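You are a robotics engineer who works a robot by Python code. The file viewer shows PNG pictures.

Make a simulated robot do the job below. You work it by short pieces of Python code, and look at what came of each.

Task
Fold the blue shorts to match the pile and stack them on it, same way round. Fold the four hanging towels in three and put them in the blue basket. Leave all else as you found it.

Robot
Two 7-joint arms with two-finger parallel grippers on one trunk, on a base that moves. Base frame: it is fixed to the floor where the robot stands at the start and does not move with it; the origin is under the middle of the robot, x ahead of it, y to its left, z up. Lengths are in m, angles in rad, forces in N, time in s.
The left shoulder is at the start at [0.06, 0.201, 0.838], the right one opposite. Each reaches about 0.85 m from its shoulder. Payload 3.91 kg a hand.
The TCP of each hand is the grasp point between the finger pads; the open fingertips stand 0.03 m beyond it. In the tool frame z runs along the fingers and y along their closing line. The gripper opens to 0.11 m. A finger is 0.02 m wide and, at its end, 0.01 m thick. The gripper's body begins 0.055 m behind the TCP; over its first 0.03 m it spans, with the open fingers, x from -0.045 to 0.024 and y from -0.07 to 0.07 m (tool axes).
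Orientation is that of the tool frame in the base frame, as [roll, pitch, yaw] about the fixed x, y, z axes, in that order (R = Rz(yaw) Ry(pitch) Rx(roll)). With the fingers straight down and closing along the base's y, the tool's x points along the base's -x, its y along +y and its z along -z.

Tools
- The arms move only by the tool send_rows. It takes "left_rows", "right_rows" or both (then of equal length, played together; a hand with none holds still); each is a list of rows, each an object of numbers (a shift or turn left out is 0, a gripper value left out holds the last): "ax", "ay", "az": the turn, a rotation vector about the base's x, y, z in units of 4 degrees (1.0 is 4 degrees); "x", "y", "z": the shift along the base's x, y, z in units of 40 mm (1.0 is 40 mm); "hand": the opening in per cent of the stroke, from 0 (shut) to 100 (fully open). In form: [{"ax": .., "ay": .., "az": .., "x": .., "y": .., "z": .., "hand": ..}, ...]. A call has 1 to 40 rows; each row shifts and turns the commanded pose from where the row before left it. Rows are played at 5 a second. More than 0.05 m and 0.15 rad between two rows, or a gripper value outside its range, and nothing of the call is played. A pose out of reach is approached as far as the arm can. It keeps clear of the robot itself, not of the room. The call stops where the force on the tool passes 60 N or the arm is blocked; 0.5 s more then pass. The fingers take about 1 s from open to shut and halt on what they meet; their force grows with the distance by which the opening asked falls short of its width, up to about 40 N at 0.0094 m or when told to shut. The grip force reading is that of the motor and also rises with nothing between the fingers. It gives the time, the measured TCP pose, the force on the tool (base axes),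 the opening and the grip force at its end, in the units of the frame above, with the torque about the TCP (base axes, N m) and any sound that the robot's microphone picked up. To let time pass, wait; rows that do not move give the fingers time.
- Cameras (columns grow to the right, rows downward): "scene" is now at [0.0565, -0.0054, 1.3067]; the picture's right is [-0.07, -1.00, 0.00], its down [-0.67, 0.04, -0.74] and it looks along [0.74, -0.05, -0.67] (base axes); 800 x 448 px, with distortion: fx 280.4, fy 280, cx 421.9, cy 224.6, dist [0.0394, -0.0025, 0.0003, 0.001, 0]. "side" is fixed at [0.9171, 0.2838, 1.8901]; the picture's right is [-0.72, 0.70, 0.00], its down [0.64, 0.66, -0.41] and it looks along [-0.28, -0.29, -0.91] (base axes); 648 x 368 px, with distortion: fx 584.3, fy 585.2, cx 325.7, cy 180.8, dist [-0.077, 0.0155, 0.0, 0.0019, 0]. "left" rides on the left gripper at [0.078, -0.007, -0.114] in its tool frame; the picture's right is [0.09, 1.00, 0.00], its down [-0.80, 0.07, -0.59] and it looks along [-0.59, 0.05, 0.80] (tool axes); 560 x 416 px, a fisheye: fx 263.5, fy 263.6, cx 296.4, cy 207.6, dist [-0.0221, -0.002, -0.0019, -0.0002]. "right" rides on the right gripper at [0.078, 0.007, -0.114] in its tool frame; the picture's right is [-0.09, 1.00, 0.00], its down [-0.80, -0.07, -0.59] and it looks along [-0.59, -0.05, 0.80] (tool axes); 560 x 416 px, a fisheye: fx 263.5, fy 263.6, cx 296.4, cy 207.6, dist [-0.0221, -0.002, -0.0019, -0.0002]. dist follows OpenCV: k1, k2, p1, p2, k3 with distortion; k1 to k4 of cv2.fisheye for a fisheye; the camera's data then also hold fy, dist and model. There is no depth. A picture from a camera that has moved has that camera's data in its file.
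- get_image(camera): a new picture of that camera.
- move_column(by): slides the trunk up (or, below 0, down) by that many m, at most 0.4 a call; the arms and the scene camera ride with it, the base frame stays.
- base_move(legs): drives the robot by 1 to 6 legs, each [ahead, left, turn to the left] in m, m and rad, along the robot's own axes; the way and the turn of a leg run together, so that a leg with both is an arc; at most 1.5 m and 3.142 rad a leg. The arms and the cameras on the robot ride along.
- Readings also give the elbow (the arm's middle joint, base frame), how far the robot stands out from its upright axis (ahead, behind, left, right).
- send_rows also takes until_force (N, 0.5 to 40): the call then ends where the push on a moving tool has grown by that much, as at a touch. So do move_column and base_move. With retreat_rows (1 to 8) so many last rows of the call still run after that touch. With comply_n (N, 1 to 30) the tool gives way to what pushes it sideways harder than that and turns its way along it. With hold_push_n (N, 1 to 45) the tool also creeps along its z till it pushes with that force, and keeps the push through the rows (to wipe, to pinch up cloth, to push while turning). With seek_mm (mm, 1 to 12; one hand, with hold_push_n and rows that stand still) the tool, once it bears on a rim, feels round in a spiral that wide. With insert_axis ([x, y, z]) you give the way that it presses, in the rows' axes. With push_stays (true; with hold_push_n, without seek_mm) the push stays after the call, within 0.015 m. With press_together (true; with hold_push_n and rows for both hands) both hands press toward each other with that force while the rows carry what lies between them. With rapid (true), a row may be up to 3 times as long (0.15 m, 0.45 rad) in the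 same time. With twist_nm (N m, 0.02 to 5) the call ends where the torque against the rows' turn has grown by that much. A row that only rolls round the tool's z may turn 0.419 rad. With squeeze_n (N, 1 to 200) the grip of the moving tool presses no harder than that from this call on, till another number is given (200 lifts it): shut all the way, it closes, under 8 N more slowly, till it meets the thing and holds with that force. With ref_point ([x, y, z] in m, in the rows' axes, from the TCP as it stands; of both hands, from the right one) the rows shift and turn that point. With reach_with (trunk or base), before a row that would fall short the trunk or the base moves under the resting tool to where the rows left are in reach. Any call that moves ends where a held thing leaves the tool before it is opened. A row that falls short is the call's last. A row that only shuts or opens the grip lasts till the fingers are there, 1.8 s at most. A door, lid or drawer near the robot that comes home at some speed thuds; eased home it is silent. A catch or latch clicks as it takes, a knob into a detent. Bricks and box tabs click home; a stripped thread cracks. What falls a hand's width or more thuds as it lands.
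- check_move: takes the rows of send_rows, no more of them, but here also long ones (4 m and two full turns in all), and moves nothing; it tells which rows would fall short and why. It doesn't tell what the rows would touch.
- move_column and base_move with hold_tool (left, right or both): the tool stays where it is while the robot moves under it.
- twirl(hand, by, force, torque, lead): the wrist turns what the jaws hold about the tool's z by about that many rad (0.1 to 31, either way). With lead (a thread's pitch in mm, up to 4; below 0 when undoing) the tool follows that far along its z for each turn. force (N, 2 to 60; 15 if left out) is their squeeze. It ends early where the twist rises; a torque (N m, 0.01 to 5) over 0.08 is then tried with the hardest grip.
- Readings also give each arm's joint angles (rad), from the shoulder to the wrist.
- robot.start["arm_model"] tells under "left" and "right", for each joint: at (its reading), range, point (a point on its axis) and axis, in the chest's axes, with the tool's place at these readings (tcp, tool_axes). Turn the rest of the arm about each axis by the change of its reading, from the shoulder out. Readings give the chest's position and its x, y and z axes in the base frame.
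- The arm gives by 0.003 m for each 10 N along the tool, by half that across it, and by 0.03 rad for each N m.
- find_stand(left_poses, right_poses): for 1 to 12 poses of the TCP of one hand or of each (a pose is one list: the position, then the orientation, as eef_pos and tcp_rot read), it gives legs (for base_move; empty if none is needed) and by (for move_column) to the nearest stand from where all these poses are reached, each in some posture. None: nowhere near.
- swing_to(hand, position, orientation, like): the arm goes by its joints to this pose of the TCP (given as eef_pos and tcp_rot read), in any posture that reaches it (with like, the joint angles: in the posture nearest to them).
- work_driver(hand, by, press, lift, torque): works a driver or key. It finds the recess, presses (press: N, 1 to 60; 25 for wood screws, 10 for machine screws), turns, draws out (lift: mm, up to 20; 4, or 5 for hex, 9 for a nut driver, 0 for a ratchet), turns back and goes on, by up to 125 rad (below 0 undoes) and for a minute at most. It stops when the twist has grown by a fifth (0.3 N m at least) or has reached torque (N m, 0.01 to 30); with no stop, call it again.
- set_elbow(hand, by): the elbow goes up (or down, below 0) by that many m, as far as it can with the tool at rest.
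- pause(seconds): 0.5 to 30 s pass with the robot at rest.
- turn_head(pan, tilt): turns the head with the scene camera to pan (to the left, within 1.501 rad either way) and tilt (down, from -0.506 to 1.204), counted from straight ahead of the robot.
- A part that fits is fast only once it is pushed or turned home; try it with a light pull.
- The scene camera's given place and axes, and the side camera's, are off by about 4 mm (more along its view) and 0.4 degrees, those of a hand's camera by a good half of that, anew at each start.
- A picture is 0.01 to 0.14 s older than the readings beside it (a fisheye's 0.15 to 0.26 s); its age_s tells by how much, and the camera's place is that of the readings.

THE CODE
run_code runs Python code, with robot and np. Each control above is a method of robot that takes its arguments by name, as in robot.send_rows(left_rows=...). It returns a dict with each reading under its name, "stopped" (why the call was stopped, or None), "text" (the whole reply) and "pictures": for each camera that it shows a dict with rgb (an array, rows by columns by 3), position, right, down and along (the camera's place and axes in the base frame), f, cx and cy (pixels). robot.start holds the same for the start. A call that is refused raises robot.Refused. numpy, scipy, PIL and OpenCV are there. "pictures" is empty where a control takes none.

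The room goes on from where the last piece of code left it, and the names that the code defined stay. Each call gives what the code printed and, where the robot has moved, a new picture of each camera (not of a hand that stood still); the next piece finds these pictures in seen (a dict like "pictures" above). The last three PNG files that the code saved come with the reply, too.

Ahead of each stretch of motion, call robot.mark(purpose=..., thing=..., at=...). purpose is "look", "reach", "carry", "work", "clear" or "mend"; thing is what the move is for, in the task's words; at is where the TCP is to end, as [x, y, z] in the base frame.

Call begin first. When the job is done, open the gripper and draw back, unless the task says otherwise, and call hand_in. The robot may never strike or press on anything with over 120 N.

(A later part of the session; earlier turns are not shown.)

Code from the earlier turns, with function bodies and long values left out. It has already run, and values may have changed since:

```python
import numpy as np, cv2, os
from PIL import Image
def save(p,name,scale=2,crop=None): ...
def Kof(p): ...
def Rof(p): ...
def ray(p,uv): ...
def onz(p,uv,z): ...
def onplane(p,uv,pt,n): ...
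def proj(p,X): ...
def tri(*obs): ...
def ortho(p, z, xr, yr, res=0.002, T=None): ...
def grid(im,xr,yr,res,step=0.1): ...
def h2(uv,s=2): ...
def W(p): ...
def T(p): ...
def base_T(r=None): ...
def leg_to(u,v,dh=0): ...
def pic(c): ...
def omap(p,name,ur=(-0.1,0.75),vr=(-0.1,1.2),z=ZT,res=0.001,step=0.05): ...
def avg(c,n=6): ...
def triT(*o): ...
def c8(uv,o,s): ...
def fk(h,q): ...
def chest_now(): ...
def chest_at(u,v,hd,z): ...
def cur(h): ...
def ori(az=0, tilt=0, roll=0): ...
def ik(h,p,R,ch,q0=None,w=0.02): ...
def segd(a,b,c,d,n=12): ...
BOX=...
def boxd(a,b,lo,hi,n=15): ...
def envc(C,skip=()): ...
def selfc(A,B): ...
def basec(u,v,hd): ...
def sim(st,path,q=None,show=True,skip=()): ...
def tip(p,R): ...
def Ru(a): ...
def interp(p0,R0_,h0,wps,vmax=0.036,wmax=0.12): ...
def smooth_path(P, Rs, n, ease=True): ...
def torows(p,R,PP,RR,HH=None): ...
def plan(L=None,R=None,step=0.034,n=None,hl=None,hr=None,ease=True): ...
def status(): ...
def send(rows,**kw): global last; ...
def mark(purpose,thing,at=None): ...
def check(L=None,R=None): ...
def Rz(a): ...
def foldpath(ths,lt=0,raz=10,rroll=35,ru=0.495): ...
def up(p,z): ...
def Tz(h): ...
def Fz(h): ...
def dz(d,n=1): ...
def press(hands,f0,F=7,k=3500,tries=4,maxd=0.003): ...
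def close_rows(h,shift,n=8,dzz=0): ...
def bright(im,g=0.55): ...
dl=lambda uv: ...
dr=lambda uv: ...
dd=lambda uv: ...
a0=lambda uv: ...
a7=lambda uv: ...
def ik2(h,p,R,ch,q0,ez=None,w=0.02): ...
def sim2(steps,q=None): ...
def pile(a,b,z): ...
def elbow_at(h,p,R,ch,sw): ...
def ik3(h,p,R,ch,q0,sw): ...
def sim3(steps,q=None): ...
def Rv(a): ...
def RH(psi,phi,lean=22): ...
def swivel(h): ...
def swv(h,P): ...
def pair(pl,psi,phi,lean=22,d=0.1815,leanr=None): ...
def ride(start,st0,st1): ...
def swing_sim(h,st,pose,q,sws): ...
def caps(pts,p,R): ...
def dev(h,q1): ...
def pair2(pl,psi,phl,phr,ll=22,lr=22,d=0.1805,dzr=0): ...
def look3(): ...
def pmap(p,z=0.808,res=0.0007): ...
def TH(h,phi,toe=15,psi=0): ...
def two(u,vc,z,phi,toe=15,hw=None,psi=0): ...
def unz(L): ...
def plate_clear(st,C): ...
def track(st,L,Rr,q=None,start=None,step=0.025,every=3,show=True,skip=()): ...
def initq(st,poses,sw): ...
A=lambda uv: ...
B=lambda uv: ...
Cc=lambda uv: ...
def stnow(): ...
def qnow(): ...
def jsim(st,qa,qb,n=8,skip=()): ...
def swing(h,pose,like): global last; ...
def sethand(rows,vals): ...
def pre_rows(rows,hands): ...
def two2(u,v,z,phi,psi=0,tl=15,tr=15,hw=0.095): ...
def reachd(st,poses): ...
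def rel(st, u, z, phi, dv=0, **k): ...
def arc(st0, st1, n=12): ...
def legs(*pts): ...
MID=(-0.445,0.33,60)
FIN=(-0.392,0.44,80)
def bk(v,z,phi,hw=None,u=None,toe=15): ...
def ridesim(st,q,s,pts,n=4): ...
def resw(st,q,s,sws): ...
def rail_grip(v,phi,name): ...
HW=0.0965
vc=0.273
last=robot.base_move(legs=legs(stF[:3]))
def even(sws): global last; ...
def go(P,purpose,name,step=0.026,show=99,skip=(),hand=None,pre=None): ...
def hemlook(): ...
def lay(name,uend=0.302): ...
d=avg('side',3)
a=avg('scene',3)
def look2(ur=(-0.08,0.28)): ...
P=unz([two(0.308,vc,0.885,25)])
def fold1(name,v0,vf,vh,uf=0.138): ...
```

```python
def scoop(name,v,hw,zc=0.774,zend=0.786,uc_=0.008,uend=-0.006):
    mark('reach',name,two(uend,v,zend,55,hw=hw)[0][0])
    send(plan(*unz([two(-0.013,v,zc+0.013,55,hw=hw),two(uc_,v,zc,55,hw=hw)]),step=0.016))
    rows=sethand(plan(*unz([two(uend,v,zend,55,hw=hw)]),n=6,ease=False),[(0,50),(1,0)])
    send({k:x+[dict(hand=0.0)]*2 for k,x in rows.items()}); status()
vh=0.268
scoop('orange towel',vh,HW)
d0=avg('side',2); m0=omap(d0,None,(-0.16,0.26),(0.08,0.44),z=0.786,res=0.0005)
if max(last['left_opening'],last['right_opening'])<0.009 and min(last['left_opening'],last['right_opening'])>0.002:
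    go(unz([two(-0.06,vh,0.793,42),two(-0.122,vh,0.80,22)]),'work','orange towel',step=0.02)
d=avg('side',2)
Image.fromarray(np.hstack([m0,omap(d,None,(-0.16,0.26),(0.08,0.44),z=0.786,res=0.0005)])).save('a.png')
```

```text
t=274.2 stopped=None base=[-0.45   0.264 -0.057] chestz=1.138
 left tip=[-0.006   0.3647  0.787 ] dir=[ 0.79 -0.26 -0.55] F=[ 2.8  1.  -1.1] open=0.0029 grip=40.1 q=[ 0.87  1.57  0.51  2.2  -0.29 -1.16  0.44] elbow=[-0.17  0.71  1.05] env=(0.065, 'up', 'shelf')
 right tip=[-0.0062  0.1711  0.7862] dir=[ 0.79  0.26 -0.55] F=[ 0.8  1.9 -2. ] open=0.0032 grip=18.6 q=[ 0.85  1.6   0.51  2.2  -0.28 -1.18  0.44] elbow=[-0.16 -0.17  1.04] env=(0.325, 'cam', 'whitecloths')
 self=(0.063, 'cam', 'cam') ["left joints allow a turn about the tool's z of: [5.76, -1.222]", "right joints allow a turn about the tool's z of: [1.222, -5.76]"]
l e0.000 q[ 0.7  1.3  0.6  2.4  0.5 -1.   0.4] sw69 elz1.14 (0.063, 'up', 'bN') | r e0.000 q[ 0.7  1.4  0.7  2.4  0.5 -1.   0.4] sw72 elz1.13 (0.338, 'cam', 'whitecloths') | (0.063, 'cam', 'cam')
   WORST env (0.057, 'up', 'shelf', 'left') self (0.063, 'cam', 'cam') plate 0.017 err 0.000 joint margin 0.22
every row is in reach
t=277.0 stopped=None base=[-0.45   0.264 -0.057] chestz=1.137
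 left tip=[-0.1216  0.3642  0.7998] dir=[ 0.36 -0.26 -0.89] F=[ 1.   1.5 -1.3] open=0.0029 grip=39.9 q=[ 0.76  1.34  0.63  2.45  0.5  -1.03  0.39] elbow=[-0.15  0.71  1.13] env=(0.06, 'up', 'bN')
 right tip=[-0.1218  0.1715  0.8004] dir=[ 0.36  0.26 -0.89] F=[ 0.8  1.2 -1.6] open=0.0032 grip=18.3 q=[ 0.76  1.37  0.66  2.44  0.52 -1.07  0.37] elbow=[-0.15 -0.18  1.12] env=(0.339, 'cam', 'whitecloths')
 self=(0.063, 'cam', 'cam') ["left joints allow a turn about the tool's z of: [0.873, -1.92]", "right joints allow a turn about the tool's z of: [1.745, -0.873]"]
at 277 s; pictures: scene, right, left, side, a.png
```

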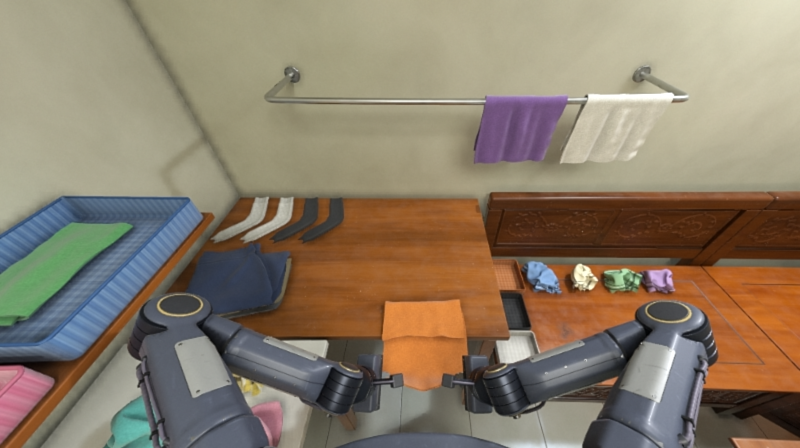

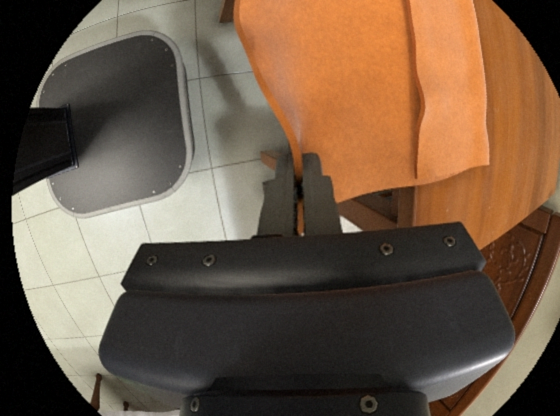

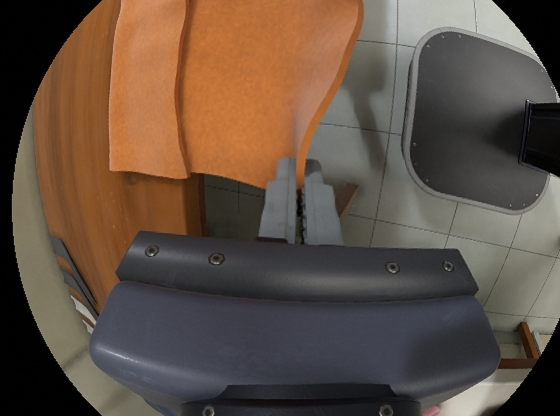

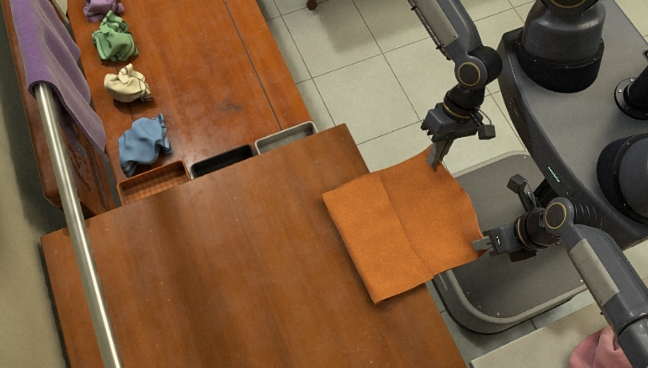

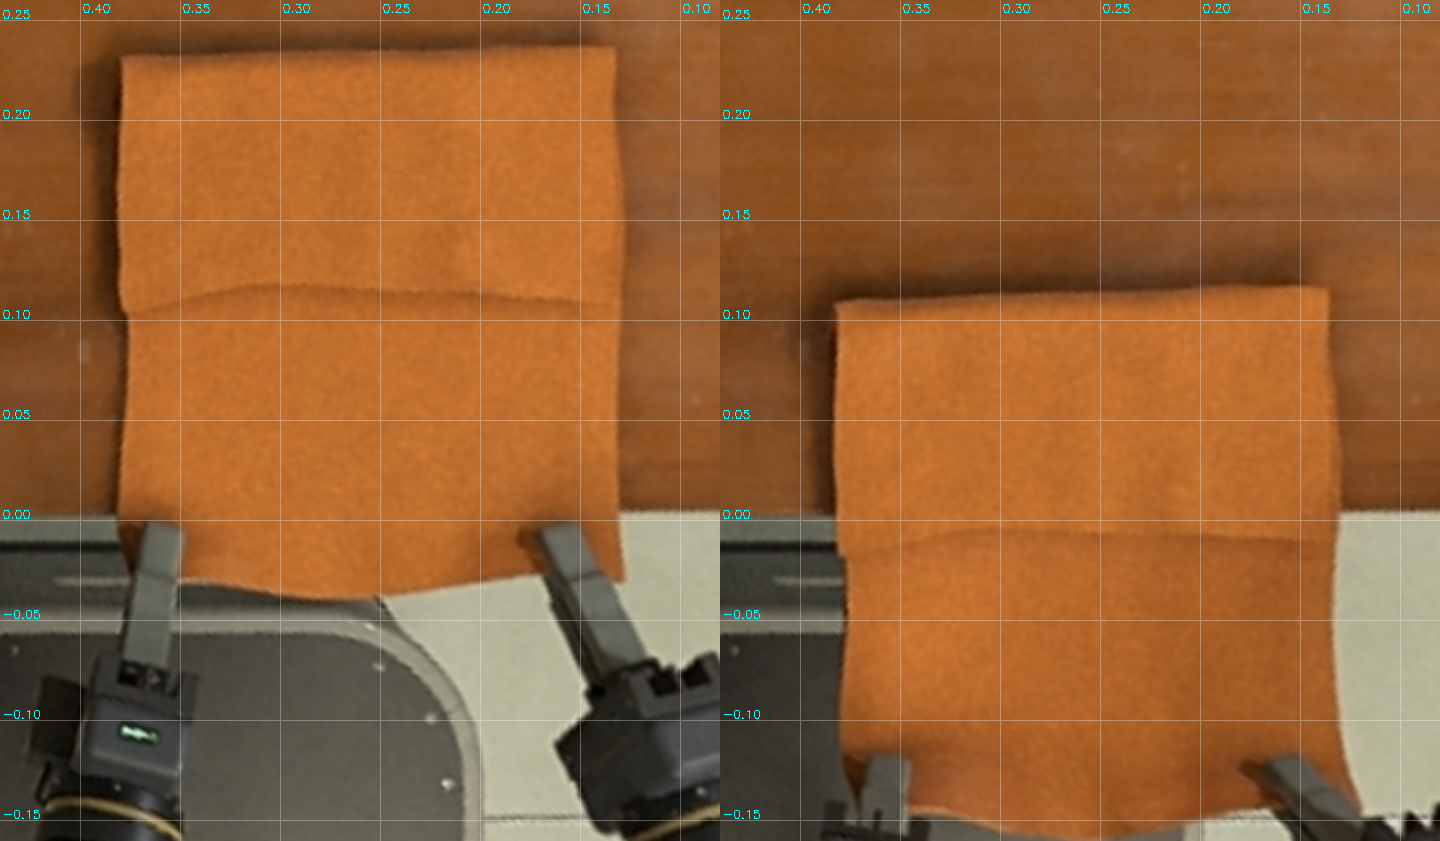

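```python
def fold2(name,v,uf,ub,psi=0.0,vp=None,hwp=0.087):
    vp=vp or v; R_=(uf-ub)/2; c=(uf+ub)/2
    P=unz([two(ub,v,0.805,18),two(c-0.68*R_,v,0.787+0.72*R_,6),two(c,v,0.787+0.98*R_,-8,psi=psi/2),two(c+0.66*R_,v,0.787+0.72*R_,-26,psi=psi),two(uf,v,0.805,-40,psi=psi)])
    go(P,'work',name,step=0.021)
    d=pic('side'); m0=omap(d,None,(-0.08,0.18),(0.08,0.44),z=0.79,res=0.0005)
    P=unz([two(uf+0.036,v,0.811,-31),two(uf+0.034,v,0.848,-12),two(0.025,vp,0.86,22,hw=0.091),two(-0.029,vp,0.83,52,hw=hwp),two(-0.024,vp,0.803,55,hw=hwp)])
    go(P,'clear',name,step=0.024,hand=[(0,14),(0.3,14),(0.65,50),(1,50)],pre=[14,14])
    d=avg('side',2); a=avg('scene',2)
    Image.fromarray(np.hstack([omap(a,None,(-0.08,0.18),(0.08,0.44),z=0.79,res=0.0005),omap(d,None,(-0.08,0.18),(0.08,0.44),z=0.79,res=0.0005)])).save('a.png')
fold2('orange towel',vh,0.065,-0.131,psi=1.5,vp=0.265)
```

```text
l e0.000 q[ 0.3  1.7  0.9  0.6  2.2 -1.8 -1.1] sw76 elz1.08 (0.136, 'sh', 'whitecloths') | r e0.000 q[ 0.2  1.7  1.   0.5  2.2 -1.8 -1.2] sw78 elz1.07 (0.188, 'fore', 'towels') | (0.063, 'cam', 'cam')
   WORST env (0.063, 'up', 'bN', 'left') self (0.063, 'cam', 'cam') plate 0.034 err 0.000 joint margin 0.17
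every row is in reach
t=281.1 stopped=None base=[-0.45   0.264 -0.057] chestz=1.138
 left tip=[0.0622 0.3648 0.8037] dir=[-0.61 -0.28 -0.74] F=[-1.  -0.9  3. ] open=0.0029 grip=40.0 q=[ 0.28  1.61  0.81  0.69  2.35 -1.72 -1.09] elbow=[-0.06  0.55  1.09] env=(0.137, 'sh', 'whitecloths')
 right tip=[0.0676 0.1718 0.8052] dir=[-0.63  0.24 -0.74] F=[ 0.5  0.5 -0.9] open=0.0029 grip=17.8 q=[ 0.23  1.66  0.85  0.59  2.3  -1.78 -1.14] elbow=[-0.06  0.    1.09] env=(0.188, 'fore', 'towels')
 self=(0.063, 'cam', 'cam') ["left joints allow a turn about the tool's z of: [1.92, -4.189]", "right joints allow a turn about the tool's z of: [4.189, -1.92]"]
l e0.000 q[ 0.8  1.6  0.5  2.3 -0.3 -1.2  0.4] sw80 elz1.05 (0.073, 'up', 'shelf') | r e0.000 q[ 0.9  1.6  0.5  2.3 -0.3 -1.2  0.4] sw82 elz1.04 (0.321, 'cam', 'whitecloths') | (0.044, 'cam', 'cam')
   WORST env (0.063, 'up', 'shelf', 'left') self (0.044, 'cam', 'cam') plate 0.019 err 0.000 joint margin 0.23
every row is in reach
t=287.3 stopped=None base=[-0.45   0.264 -0.057] chestz=1.138
 left tip=[-0.0245  0.3517  0.8033] dir=[ 0.79 -0.26 -0.56] F=[ 2.2  1.3 -2.3] open=0.0547 grip=0.0 q=[ 0.72  1.53  0.44  2.28 -0.26 -1.3   0.56] elbow=[-0.13  0.68  1.08] env=(0.086, 'up', 'shelf')
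 right tip=[-0.0246  0.1777  0.803 ] dir=[ 0.79  0.26 -0.56] F=[ 0.2  1.6 -1.6] open=0.0551 grip=0.1 q=[ 0.76  1.55  0.46  2.28 -0.26 -1.29  0.51] elbow=[-0.14 -0.16  1.06] env=(0.321, 'cam', 'whitecloths')
 self=(0.044, 'cam', 'cam') ["left joints allow a turn about the tool's z of: [5.061, -1.222]", "right joints allow a turn about the tool's z of: [1.047, -5.061]"]
at 287 s; pictures: scene, right, left, side, a.png
```

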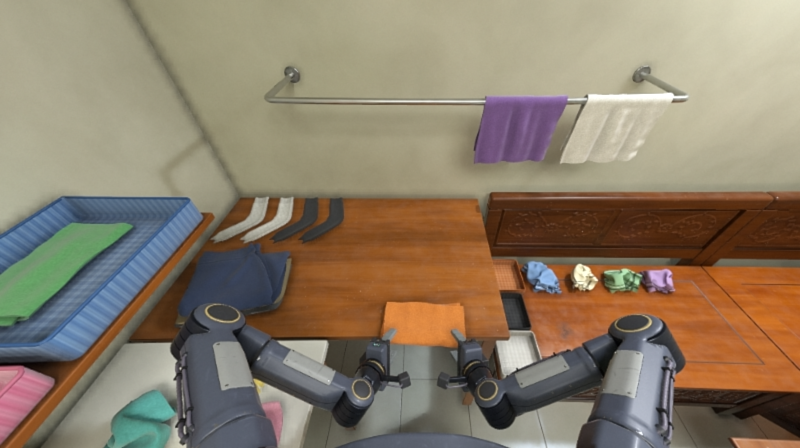

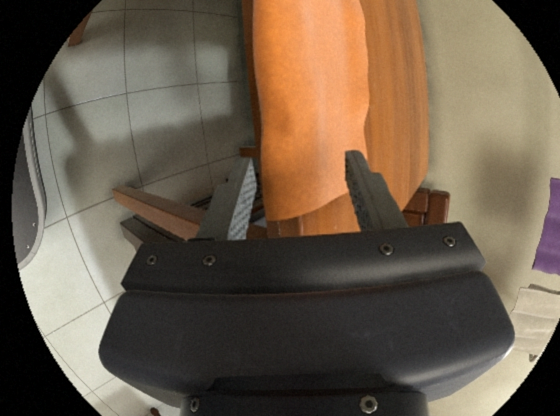

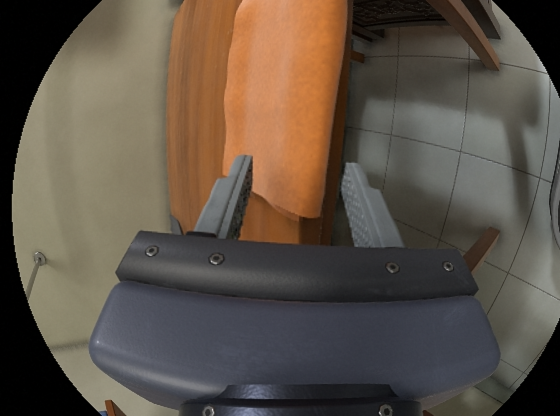

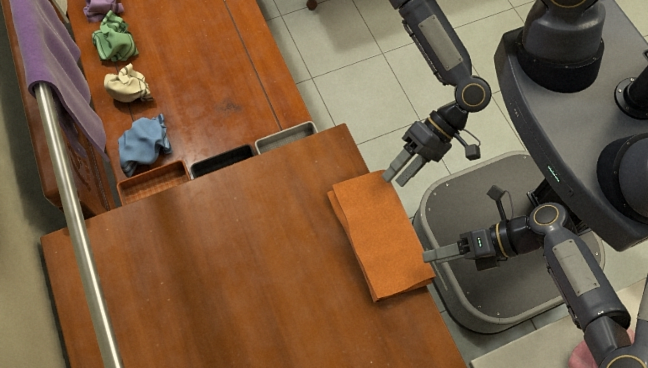

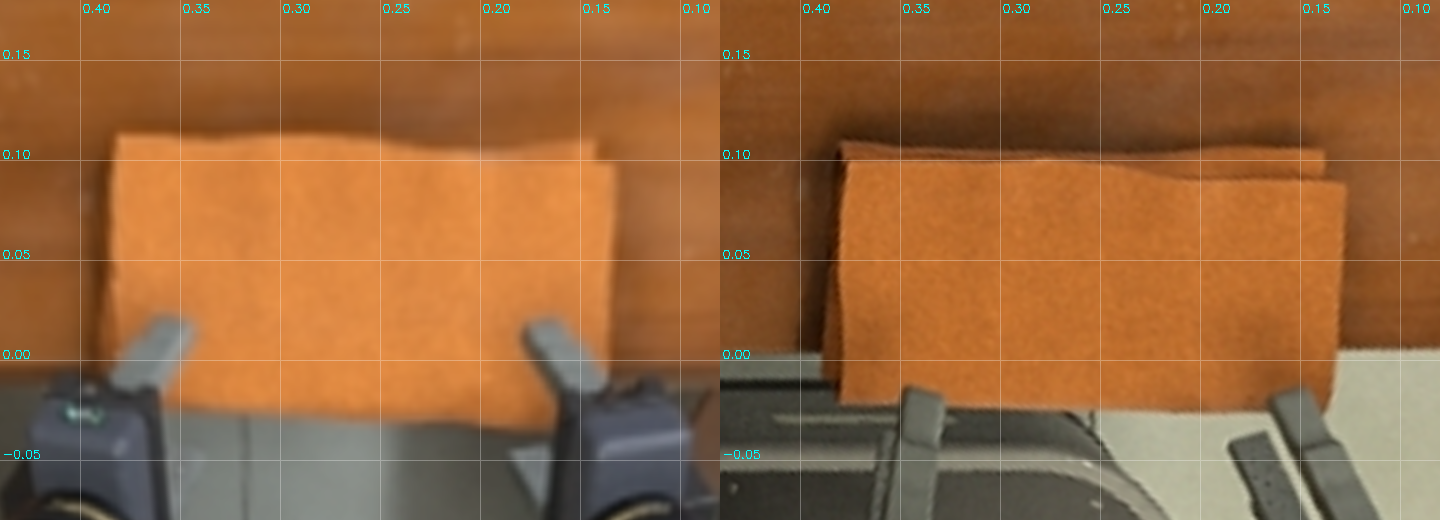

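```python
vp=0.265; HWP=0.087
scoop('orange towel',vp,HWP,zc=0.777,zend=0.789,uc_=0.007,uend=-0.006)
d=avg('side',2); omap(d,'a.png',(-0.08,0.18),(0.08,0.44),z=0.79,res=0.0005)
```

```text
t=290.3 stopped=None base=[-0.45   0.264 -0.057] chestz=1.137
 left tip=[-0.0064  0.3519  0.7891] dir=[ 0.8  -0.26 -0.55] F=[ 3.3 -1.  -0.2] open=0.0079 grip=23.8 q=[ 0.72  1.54  0.44  2.2  -0.27 -1.24  0.58] elbow=[-0.13  0.68  1.07] env=(0.082, 'fore', 'whitecloths')
 right tip=[-0.0065  0.1791  0.7897] dir=[ 0.79  0.26 -0.55] F=[ 1.4  3.3 -0.7] open=0.0086 grip=30.5 q=[ 0.76  1.57  0.48  2.2  -0.25 -1.23  0.52] elbow=[-0.14 -0.16  1.06] env=(0.317, 'cam', 'whitecloths')
 self=(0.043, 'cam', 'cam') ["left joints allow a turn about the tool's z of: [5.76, -1.571]", "right joints allow a turn about the tool's z of: [1.396, -5.76]"]
at 290 s; pictures: scene, right, left, side, a.png
```

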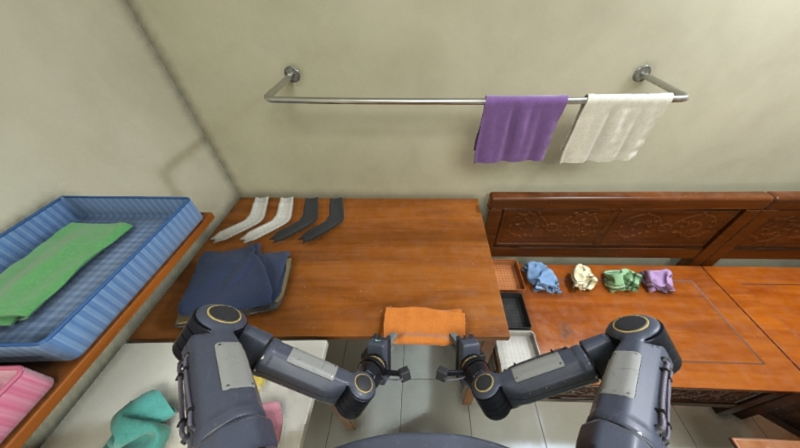

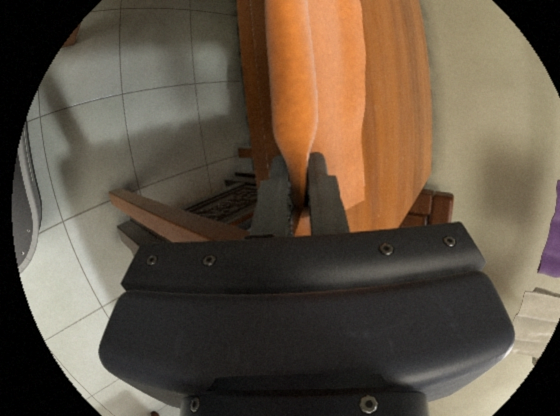

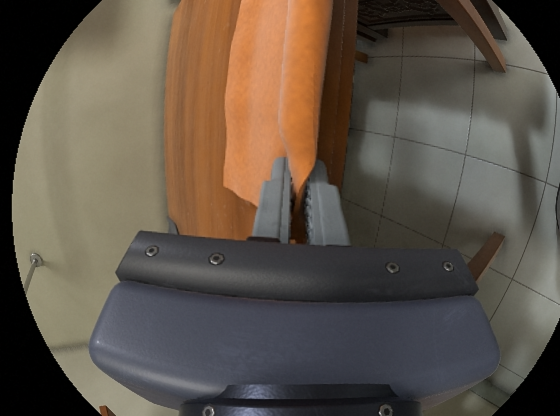

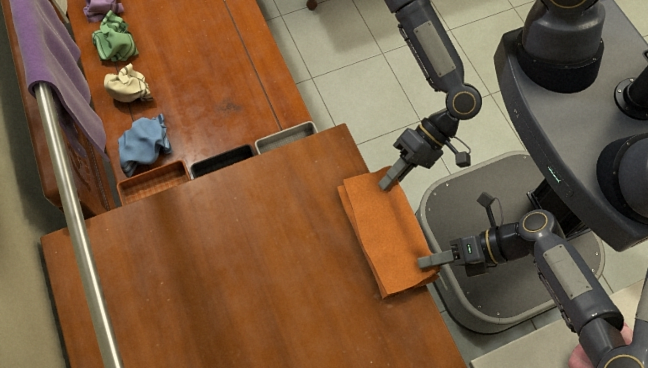

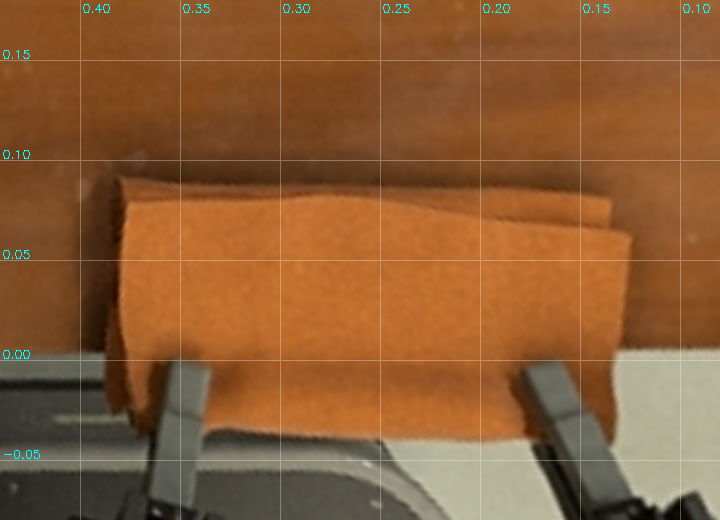

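```python
def tobasket(name,vp,v1,phi1,z1=1.275):
    global last
    go(unz([two(-0.008,vp,0.822,54,hw=HWP),two(0.035,vp-0.005,1.0,52,hw=HWP),two(0.11,vp-0.03,1.295,54,hw=HWP)]),'carry',name,step=0.04)
    mark('carry',name,bk(v1,z1,phi1)[0][0])
    last=robot.base_move(legs=legs(MID,FIN)); status()
    go(unz([two2(-0.13,(v1+0.985)/2,1.295,(54+phi1)/2,87,hw=HWP),bk(v1,z1,phi1)]),'carry',name,step=0.032,show=5)
    l=avg('left',2); r=avg('right',2)
    Image.fromarray(np.hstack([omap(l,None,(-0.22,0.2),(0.8,1.15),z=z1-0.09,res=0.0005),omap(r,None,(-0.22,0.2),(0.8,1.15),z=z1-0.09,res=0.0005)])).save('a.png')
tobasket('orange towel',vp,0.955,36)
```

```text
l e0.000 q[ 0.4  0.4  1.3  1.7  1.9 -0.9 -0.6] sw51 elz1.41 (0.136, 'sh', 'whitecloths') | r e0.000 q[ 0.8  0.4  1.5  1.7  2.  -0.8 -0.8] sw54 elz1.40 (0.306, 'fing', 'towels') | (0.044, 'cam', 'cam')
   WORST env (0.083, 'up', 'bN', 'left') self (0.044, 'cam', 'cam') plate 0.037 err 0.000 joint margin 0.27
every row is in reach
t=293.9 stopped=None base=[-0.45   0.264 -0.057] chestz=1.138
 left tip=[0.1098 0.322  1.296 ] dir=[ 0.78 -0.25 -0.57] F=[ 2.1 -1.5 -2.2] open=0.0079 grip=23.6 q=[ 0.44  0.39  1.26  1.67  1.92 -0.86 -0.59] elbow=[-0.27  0.62  1.41] env=(0.137, 'sh', 'whitecloths')
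 right tip=[0.1104 0.148  1.2951] dir=[ 0.78  0.26 -0.57] F=[ 0.4  4.4 -2.2] open=0.0086 grip=29.8 q=[ 0.77  0.31  1.42  1.71  2.08 -0.75 -0.79] elbow=[-0.31 -0.12  1.42] env=(0.305, 'fing', 'towels')
 self=(0.043, 'cam', 'cam') ["left joints allow a turn about the tool's z of: [2.443, -3.665]", "right joints allow a turn about the tool's z of: [4.014, -2.269]"]
t=298.4 stopped=None base=[-0.387  0.446 79.934] chestz=1.138
 left tip=[-0.3502  1.0009  1.295 ] dir=[ 0.38  0.72 -0.57] F=[ 2.4  1.7 -2.4] open=0.0079 grip=23.2 q=[ 0.44  0.39  1.25  1.68  1.91 -0.85 -0.59] elbow=[-0.71  0.68  1.41] env=(0.076, 'sh', 'whitecloths')
 right tip=[-0.1787  0.9721  1.2944] dir=[-0.12  0.81 -0.57] F=[-4.3  1.4 -2.4] open=0.0083 grip=28.3 q=[ 0.77  0.31  1.41  1.71  2.07 -0.74 -0.78] elbow=[0.01 0.51 1.42] env=(0.094, 'sh', 'whitecloths')
 self=(0.043, 'cam', 'cam') []
l e0.000 q[ 0.2  0.5  1.2  1.6  1.8 -1.  -0.5] sw51 elz1.41 (0.075, 'sh', 'whitecloths') | r e0.000 q[ 0.9  0.4  1.5  1.6  2.2 -0.8 -1. ] sw57 elz1.40 (0.093, 'sh', 'whitecloths') | (0.043, 'cam', 'cam')
l e0.000 q[-0.2  0.7  1.   1.3  1.8 -1.3 -0.3] sw55 elz1.40 (0.075, 'sh', 'whitecloths') | r e0.000 q[ 1.   0.6  1.6  1.4  2.3 -1.1 -1.4] sw76 elz1.35 (0.093, 'sh', 'whitecloths') | (0.043, 'cam', 'cam')
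l e0.000 q[-0.6  1.   0.9  0.8  1.7 -1.5 -0.3] sw60 elz1.36 (0.075, 'sh', 'whitecloths') | r e0.000 q[ 1.   0.7  1.6  1.   2.3 -1.4 -1.7] sw85 elz1.32 (0.093, 'sh', 'whitecloths') | (0.044, 'cam', 'cam')
   WORST env (0.075, 'sh', 'whitecloths', 'left') self (0.043, 'cam', 'cam') plate 0.33 err 0.000 joint margin 0.54
every row is in reach
t=301.5 stopped=None base=[-0.387  0.446 79.934] chestz=1.138
 left tip=[-0.0998  0.9542  1.2747] dir=[ 0.26  0.57 -0.78] F=[ 0.5  1.8 -1.8] open=0.0076 grip=21.3 q=[-0.58  1.    0.91  0.84  1.76 -1.45 -0.36] elbow=[-0.45  0.76  1.36] env=(0.076, 'sh', 'whitecloths')
 right tip=[0.074  0.9538 1.275 ] dir=[-0.26  0.57 -0.78] F=[-2.7  0.6 -1.6] open=0.0083 grip=28.6 q=[ 0.99  0.7   1.59  1.02  2.31 -1.44 -1.72] elbow=[0.1  0.54 1.32] env=(0.094, 'sh', 'whitecloths')
 self=(0.044, 'cam', 'cam') ["left joints allow a turn about the tool's z of: [2.618, -3.316]", "right joints allow a turn about the tool's z of: [4.887, -1.396]"]
at 302 s; pictures: scene, right, left, side, a.png
```

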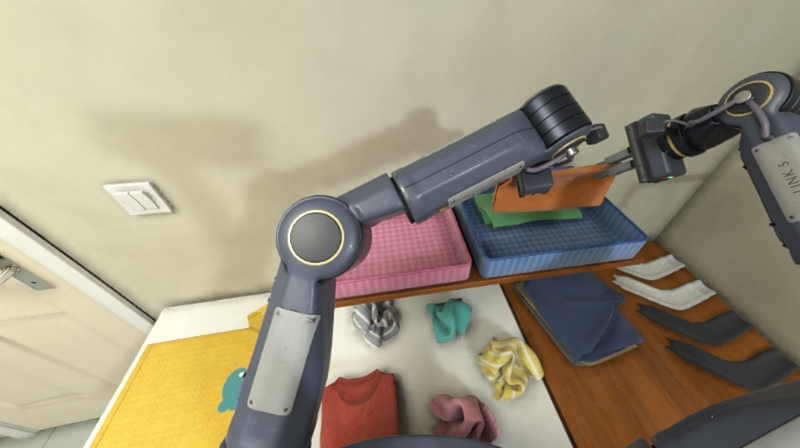

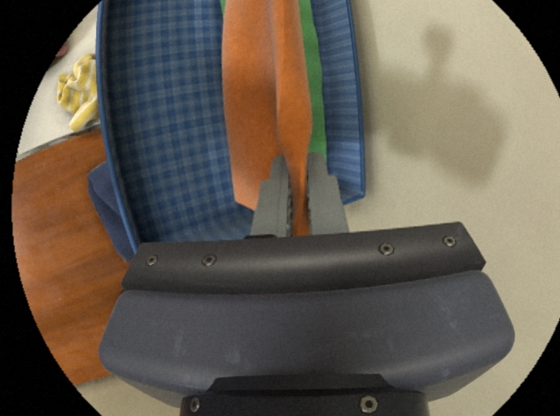

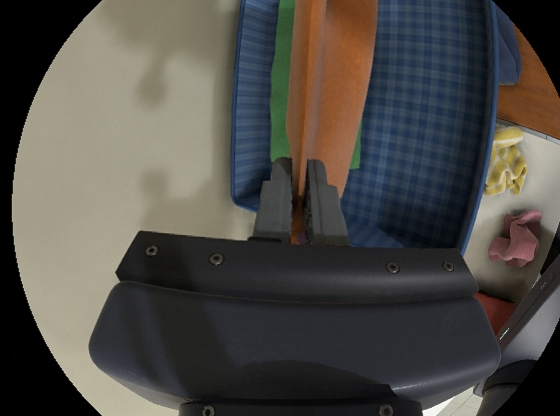

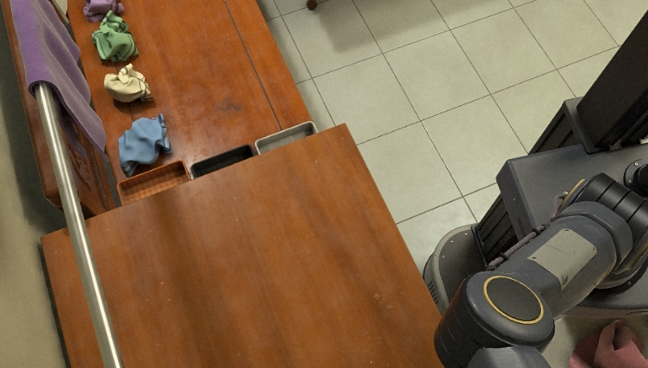

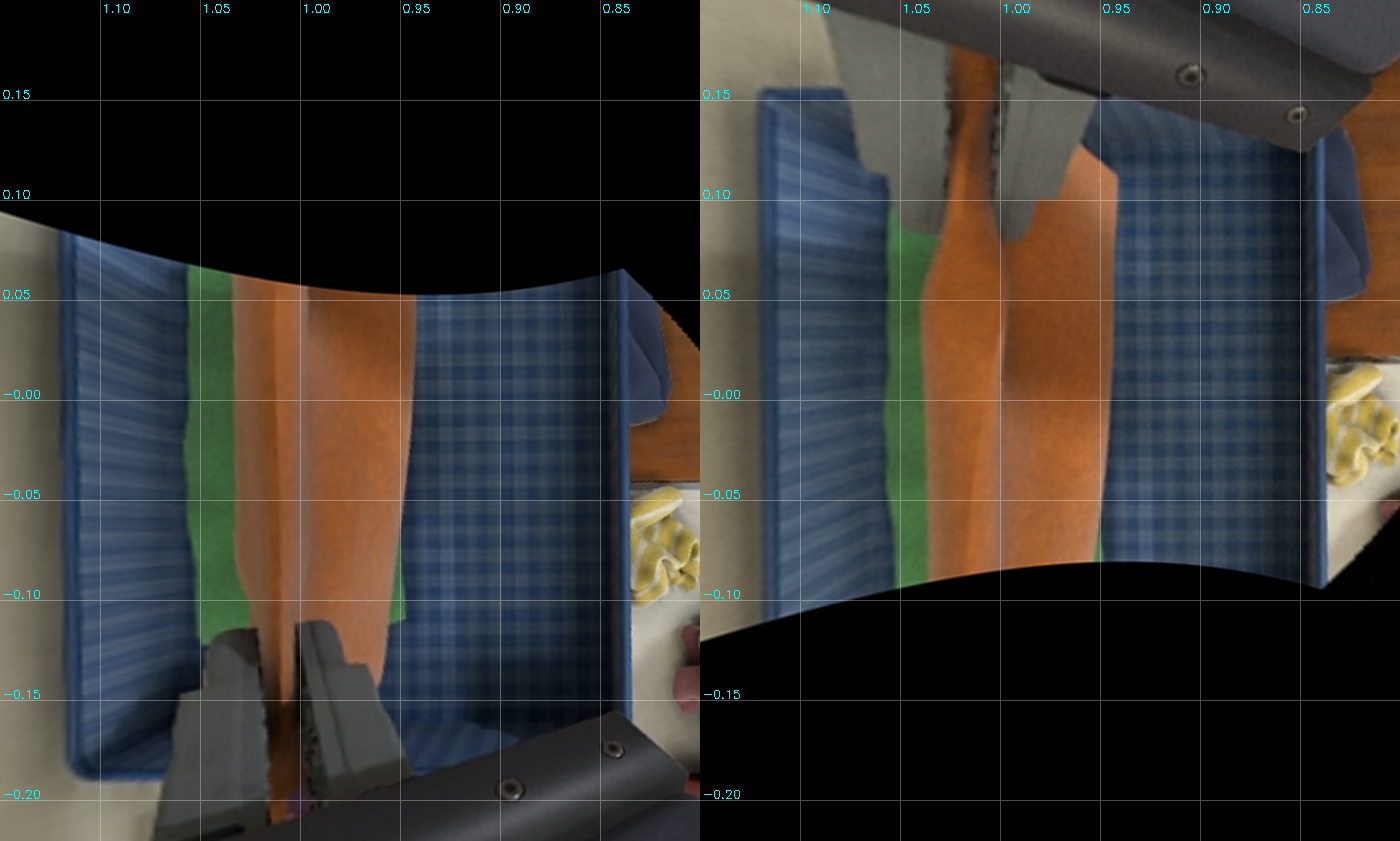

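```python
BOX['bN']=([-0.19,0.825,1.11],[0.17,0.836,1.172]); BOX['bL']=([-0.196,0.825,1.11],[-0.187,1.127,1.172]); BOX['bR']=([0.16,0.825,1.11],[0.171,1.127,1.172])
C2=unz([bk(0.944,1.228,31),bk(0.941,1.202,28),bk(0.925,1.191,25),bk(0.902,1.167,21),bk(0.886,1.139,18)])
st=stnow(); track(st,*C2,every=2); r=check(*C2)
if 'every row' in r['text']:
    mark('carry','orange towel',C2[0][-1][0]); send(plan(*C2,step=0.014)); status()
    l=avg('left',2); r=avg('right',2)
    Image.fromarray(np.hstack([omap(l,None,(-0.22,0.2),(0.8,1.15),z=1.128,res=0.0005),omap(r,None,(-0.22,0.2),(0.8,1.15),z=1.128,res=0.0005)])).save('a.png')
```

```text
l e0.000 q[-0.5  1.   0.9  0.9  1.8 -1.4 -0.3] sw59 elz1.36 (0.075, 'sh', 'whitecloths') | r e0.000 q[ 1.   0.7  1.6  1.1  2.3 -1.4 -1.7] sw83 elz1.31 (0.094, 'sh', 'whitecloths') | (0.044, 'cam', 'cam')
l e0.000 q[-0.5  1.   0.9  1.   1.8 -1.4 -0.2] sw60 elz1.34 (0.067, 'body', 'bN') | r e0.000 q[ 1.   0.8  1.5  1.1  2.3 -1.4 -1.7] sw81 elz1.30 (0.067, 'body', 'bN') | (0.044, 'cam', 'cam')
l e0.000 q[-0.4  1.   1.   1.1  1.9 -1.4 -0.2] sw61 elz1.34 (0.046, 'body', 'bN') | r e0.000 q[ 1.1  0.7  1.5  1.2  2.3 -1.5 -1.7] sw78 elz1.30 (0.046, 'body', 'bN') | (0.044, 'cam', 'cam')
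l e0.000 q[-0.4  1.1  1.   1.2  1.9 -1.4 -0.1] sw61 elz1.33 (0.018, 'body', 'bN') | r e0.000 q[ 1.2  0.8  1.5  1.3  2.3 -1.5 -1.7] sw76 elz1.30 (0.018, 'body', 'bN') | (0.044, 'cam', 'cam')
   WORST env (0.018, 'body', 'bN', 'left') self (0.044, 'cam', 'cam') plate 0.306 err 0.000 joint margin 0.53
every row is in reach
t=305.6 stopped=None base=[-0.387  0.446 79.934] chestz=1.138
 left tip=[-0.1026  0.8867  1.1394] dir=[ 0.26  0.3  -0.92] F=[ 0.3  0.9 -0.7] open=0.0076 grip=21.5 q=[-0.41  1.07  1.    1.17  1.9  -1.37 -0.08] elbow=[-0.48  0.79  1.33] env=(0.018, 'body', 'bN')
 right tip=[0.0715 0.8866 1.1399] dir=[-0.26  0.3  -0.92] F=[-2.2  0.5 -0.9] open=0.0083 grip=28.0 q=[ 1.17  0.74  1.49  1.32  2.32 -1.46 -1.65] elbow=[0.11 0.51 1.3 ] env=(0.019, 'body', 'bN')
 self=(0.044, 'cam', 'cam') ["left joints allow a turn about the tool's z of: [2.967, -3.142]", "right joints allow a turn about the tool's z of: [4.887, -1.396]"]
at 306 s; pictures: scene, right, left, side, a.png
```

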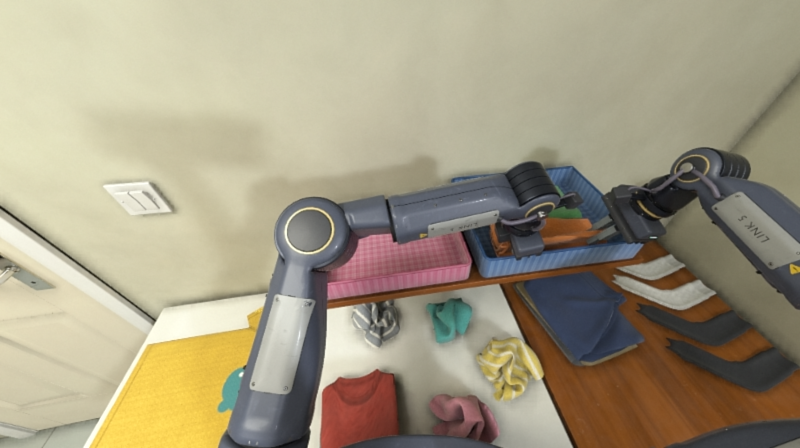

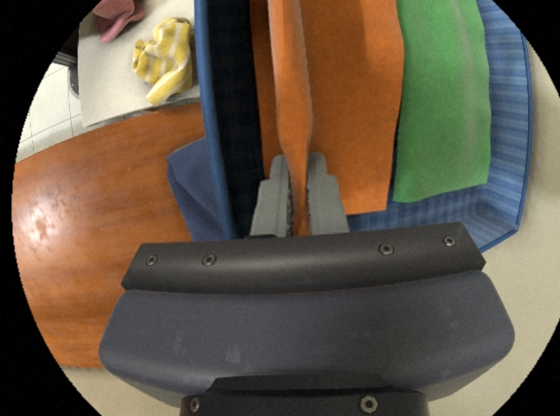

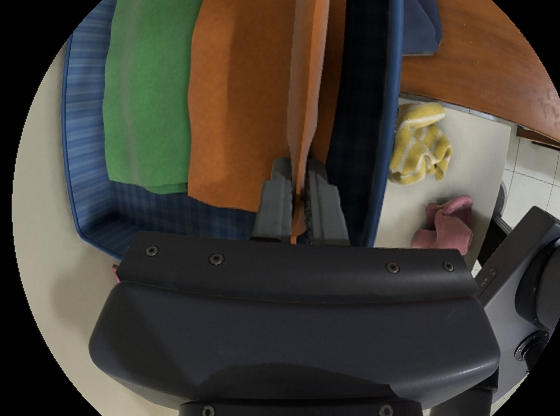

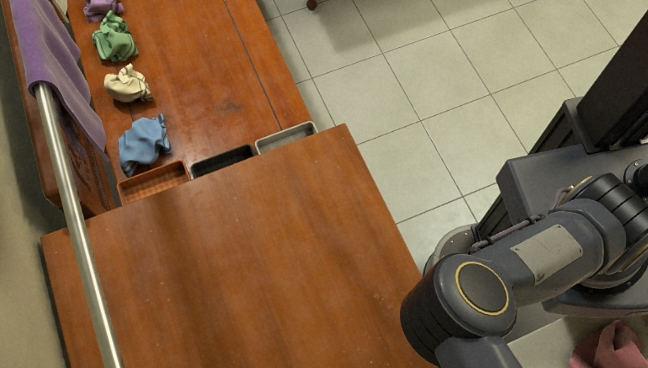

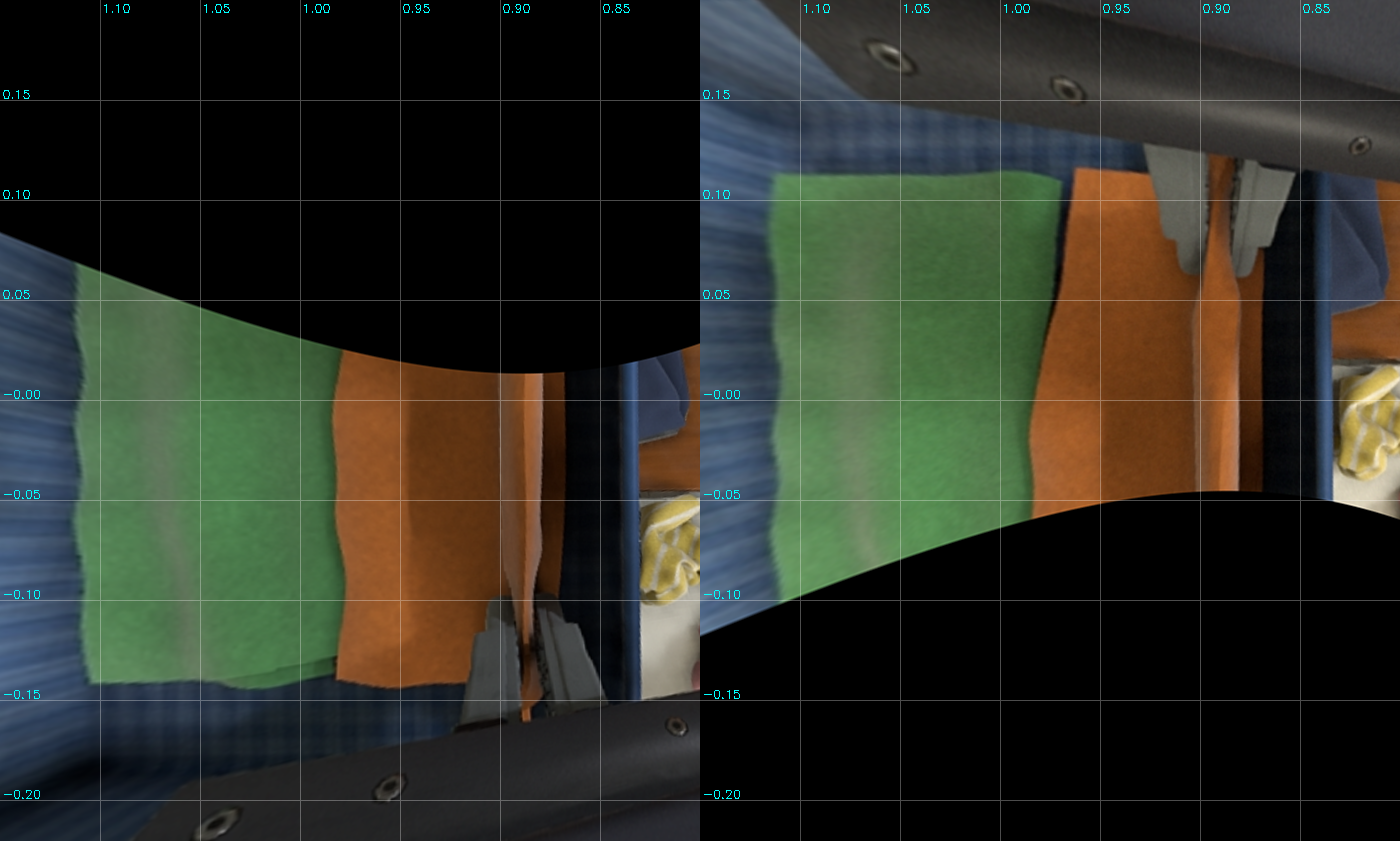

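```python
send(plan(*unz([bk(0.879,1.139,19)]),n=2,ease=False))
OUT=unz([bk(0.866,1.178,20),bk(0.858,1.215,28),two2(-0.10,0.86,1.255,48,86,hw=0.09)])
st=stnow(); track(st,*OUT,every=2); r=check(*OUT)
if 'every row' in r['text']:
    mark('clear','orange towel',OUT[0][-1][0])
    send(pre_rows(sethand(plan(*OUT,step=0.018),[(0,17),(0.5,17),(0.95,55),(1,55)]),[17,17])); status()
    l=avg('left',2); r=avg('right',2)
    Image.fromarray(np.hstack([omap(l,None,(-0.22,0.2),(0.8,1.15),z=1.128,res=0.0005),omap(r,None,(-0.22,0.2),(0.8,1.15),z=1.128,res=0.0005)])).save('a.png')
```

```text
l e0.000 q[-0.4  1.   1.   1.2  1.9 -1.4 -0.1] sw61 elz1.34 (0.018, 'fing', 'bN') | r e0.000 q[ 1.2  0.7  1.5  1.3  2.4 -1.5 -1.7] sw76 elz1.31 (0.018, 'fing', 'bN') | (0.044, 'cam', 'cam')
l e0.000 q[-0.5  1.   1.   1.2  1.9 -1.4 -0. ] sw59 elz1.36 (0.03, 'fing', 'bN') | r e0.000 q[ 1.3  0.7  1.7  1.3  2.4 -1.5 -1.7] sw77 elz1.32 (0.03, 'fing', 'bN') | (0.044, 'cam', 'cam')
l e0.000 q[-0.5  0.9  1.   1.2  1.8 -1.4 -0. ] sw55 elz1.38 (0.054, 'fing', 'bN') | r e0.000 q[ 1.5  0.7  1.8  1.4  2.4 -1.4 -1.7] sw80 elz1.32 (0.053, 'fing', 'bN') | (0.044, 'cam', 'cam')
l e0.000 q[-0.5  0.8  1.   1.4  1.7 -1.4 -0. ] sw51 elz1.40 (0.072, 'fing', 'bN') | r e0.000 q[ 1.6  0.7  2.   1.6  2.4 -1.2 -1.6] sw81 elz1.32 (0.07, 'fing', 'bN') | (0.047, 'cam', 'cam')
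l e0.000 q[-0.3  0.6  1.   1.6  1.7 -1.3  0. ] sw46 elz1.42 (0.075, 'sh', 'whitecloths') | r e0.000 q[ 1.7  0.7  2.1  1.8  2.3 -1.  -1.4] sw80 elz1.32 (0.078, 'fing', 'bN') | (0.05, 'cam', 'cam')
   WORST env (0.018, 'fing', 'bN', 'left') self (0.044, 'cam', 'cam') plate 0.303 err 0.000 joint margin 0.43
every row is in reach
t=315.2 stopped=None base=[-0.387  0.446 79.934] chestz=1.138
 left tip=[-0.1901  0.8661  1.2554] dir=[ 0.3   0.69 -0.65] F=[-1.   2.3 -1.8] open=0.0605 grip=0.2 q=[-0.34  0.64  1.02  1.63  1.7  -1.32  0.02] elbow=[-0.57  0.73  1.42] env=(0.077, 'sh', 'whitecloths')
 right tip=[-0.0094  0.8537  1.2549] dir=[-0.21  0.73 -0.65] F=[-1.   0.9 -1.4] open=0.0612 grip=0.2 q=[ 1.77  0.63  2.14  1.79  2.39 -0.97 -1.47] elbow=[0.09 0.38 1.33] env=(0.078, 'fing', 'bN')
 self=(0.05, 'cam', 'cam') ["left joints allow a turn about the tool's z of: [2.967, -2.967]", "right joints allow a turn about the tool's z of: [4.712, -1.745]"]
at 315 s; pictures: scene, right, left, side, a.png
```

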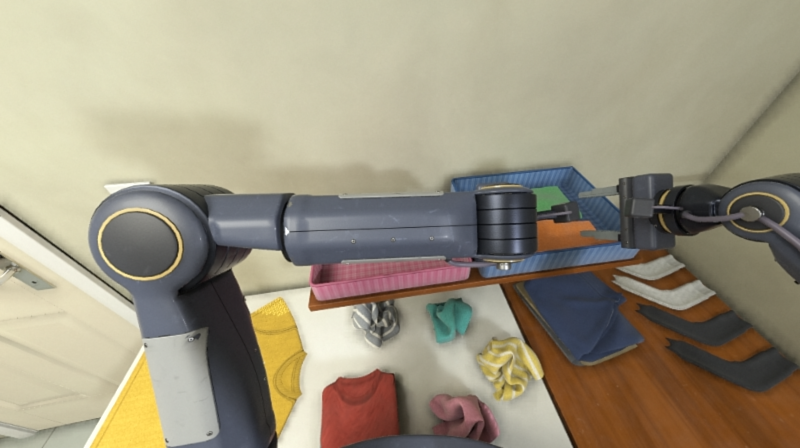

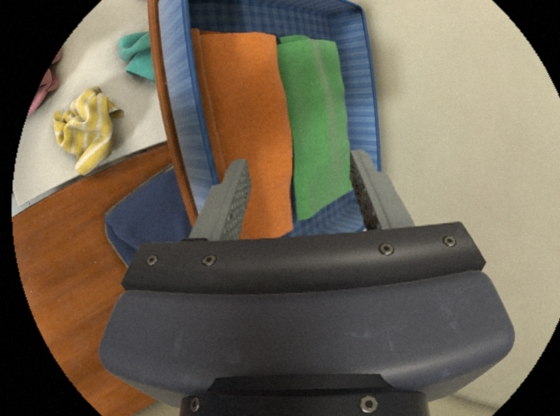

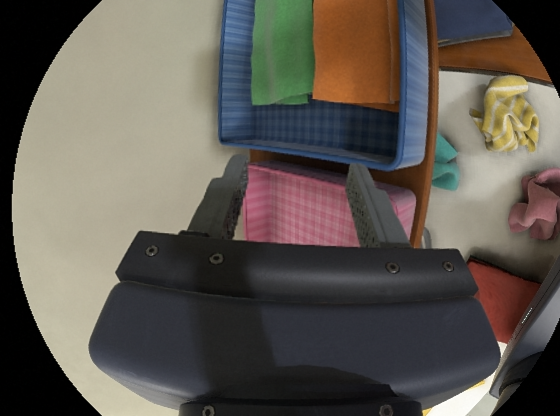

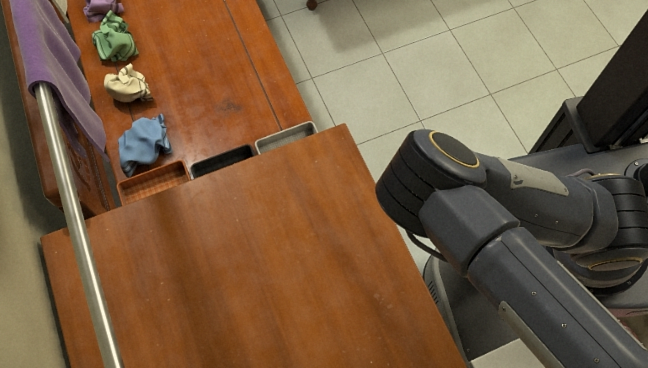

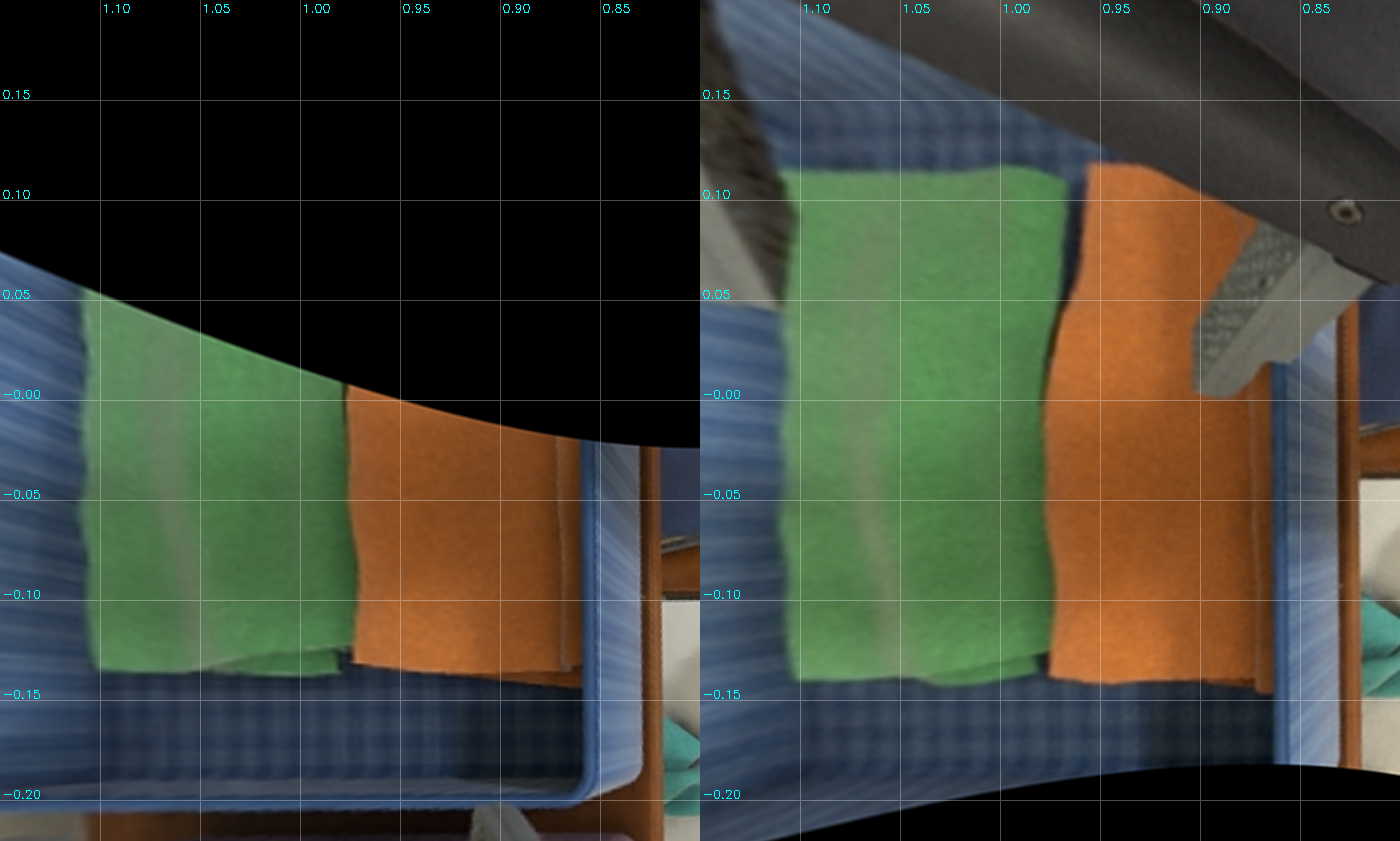

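```python
l=avg('left',6); r=avg('right',6); a=avg('scene',4)
save(bright(l['rgb'],0.55),'a.png',7,(300,20,440,180)); save(bright(r['rgb'],0.55),'b.png',7,(160,0,300,160)); save(bright(a['rgb'],0.6),'c.png',8,(510,190,660,285))
print(T(l['position']),T(r['position']))
```

```text
[-0.1596  0.7507  1.3671] [-0.055   0.7437  1.3662]
at 315 s; pictures: a.png, b.png, c.png
```

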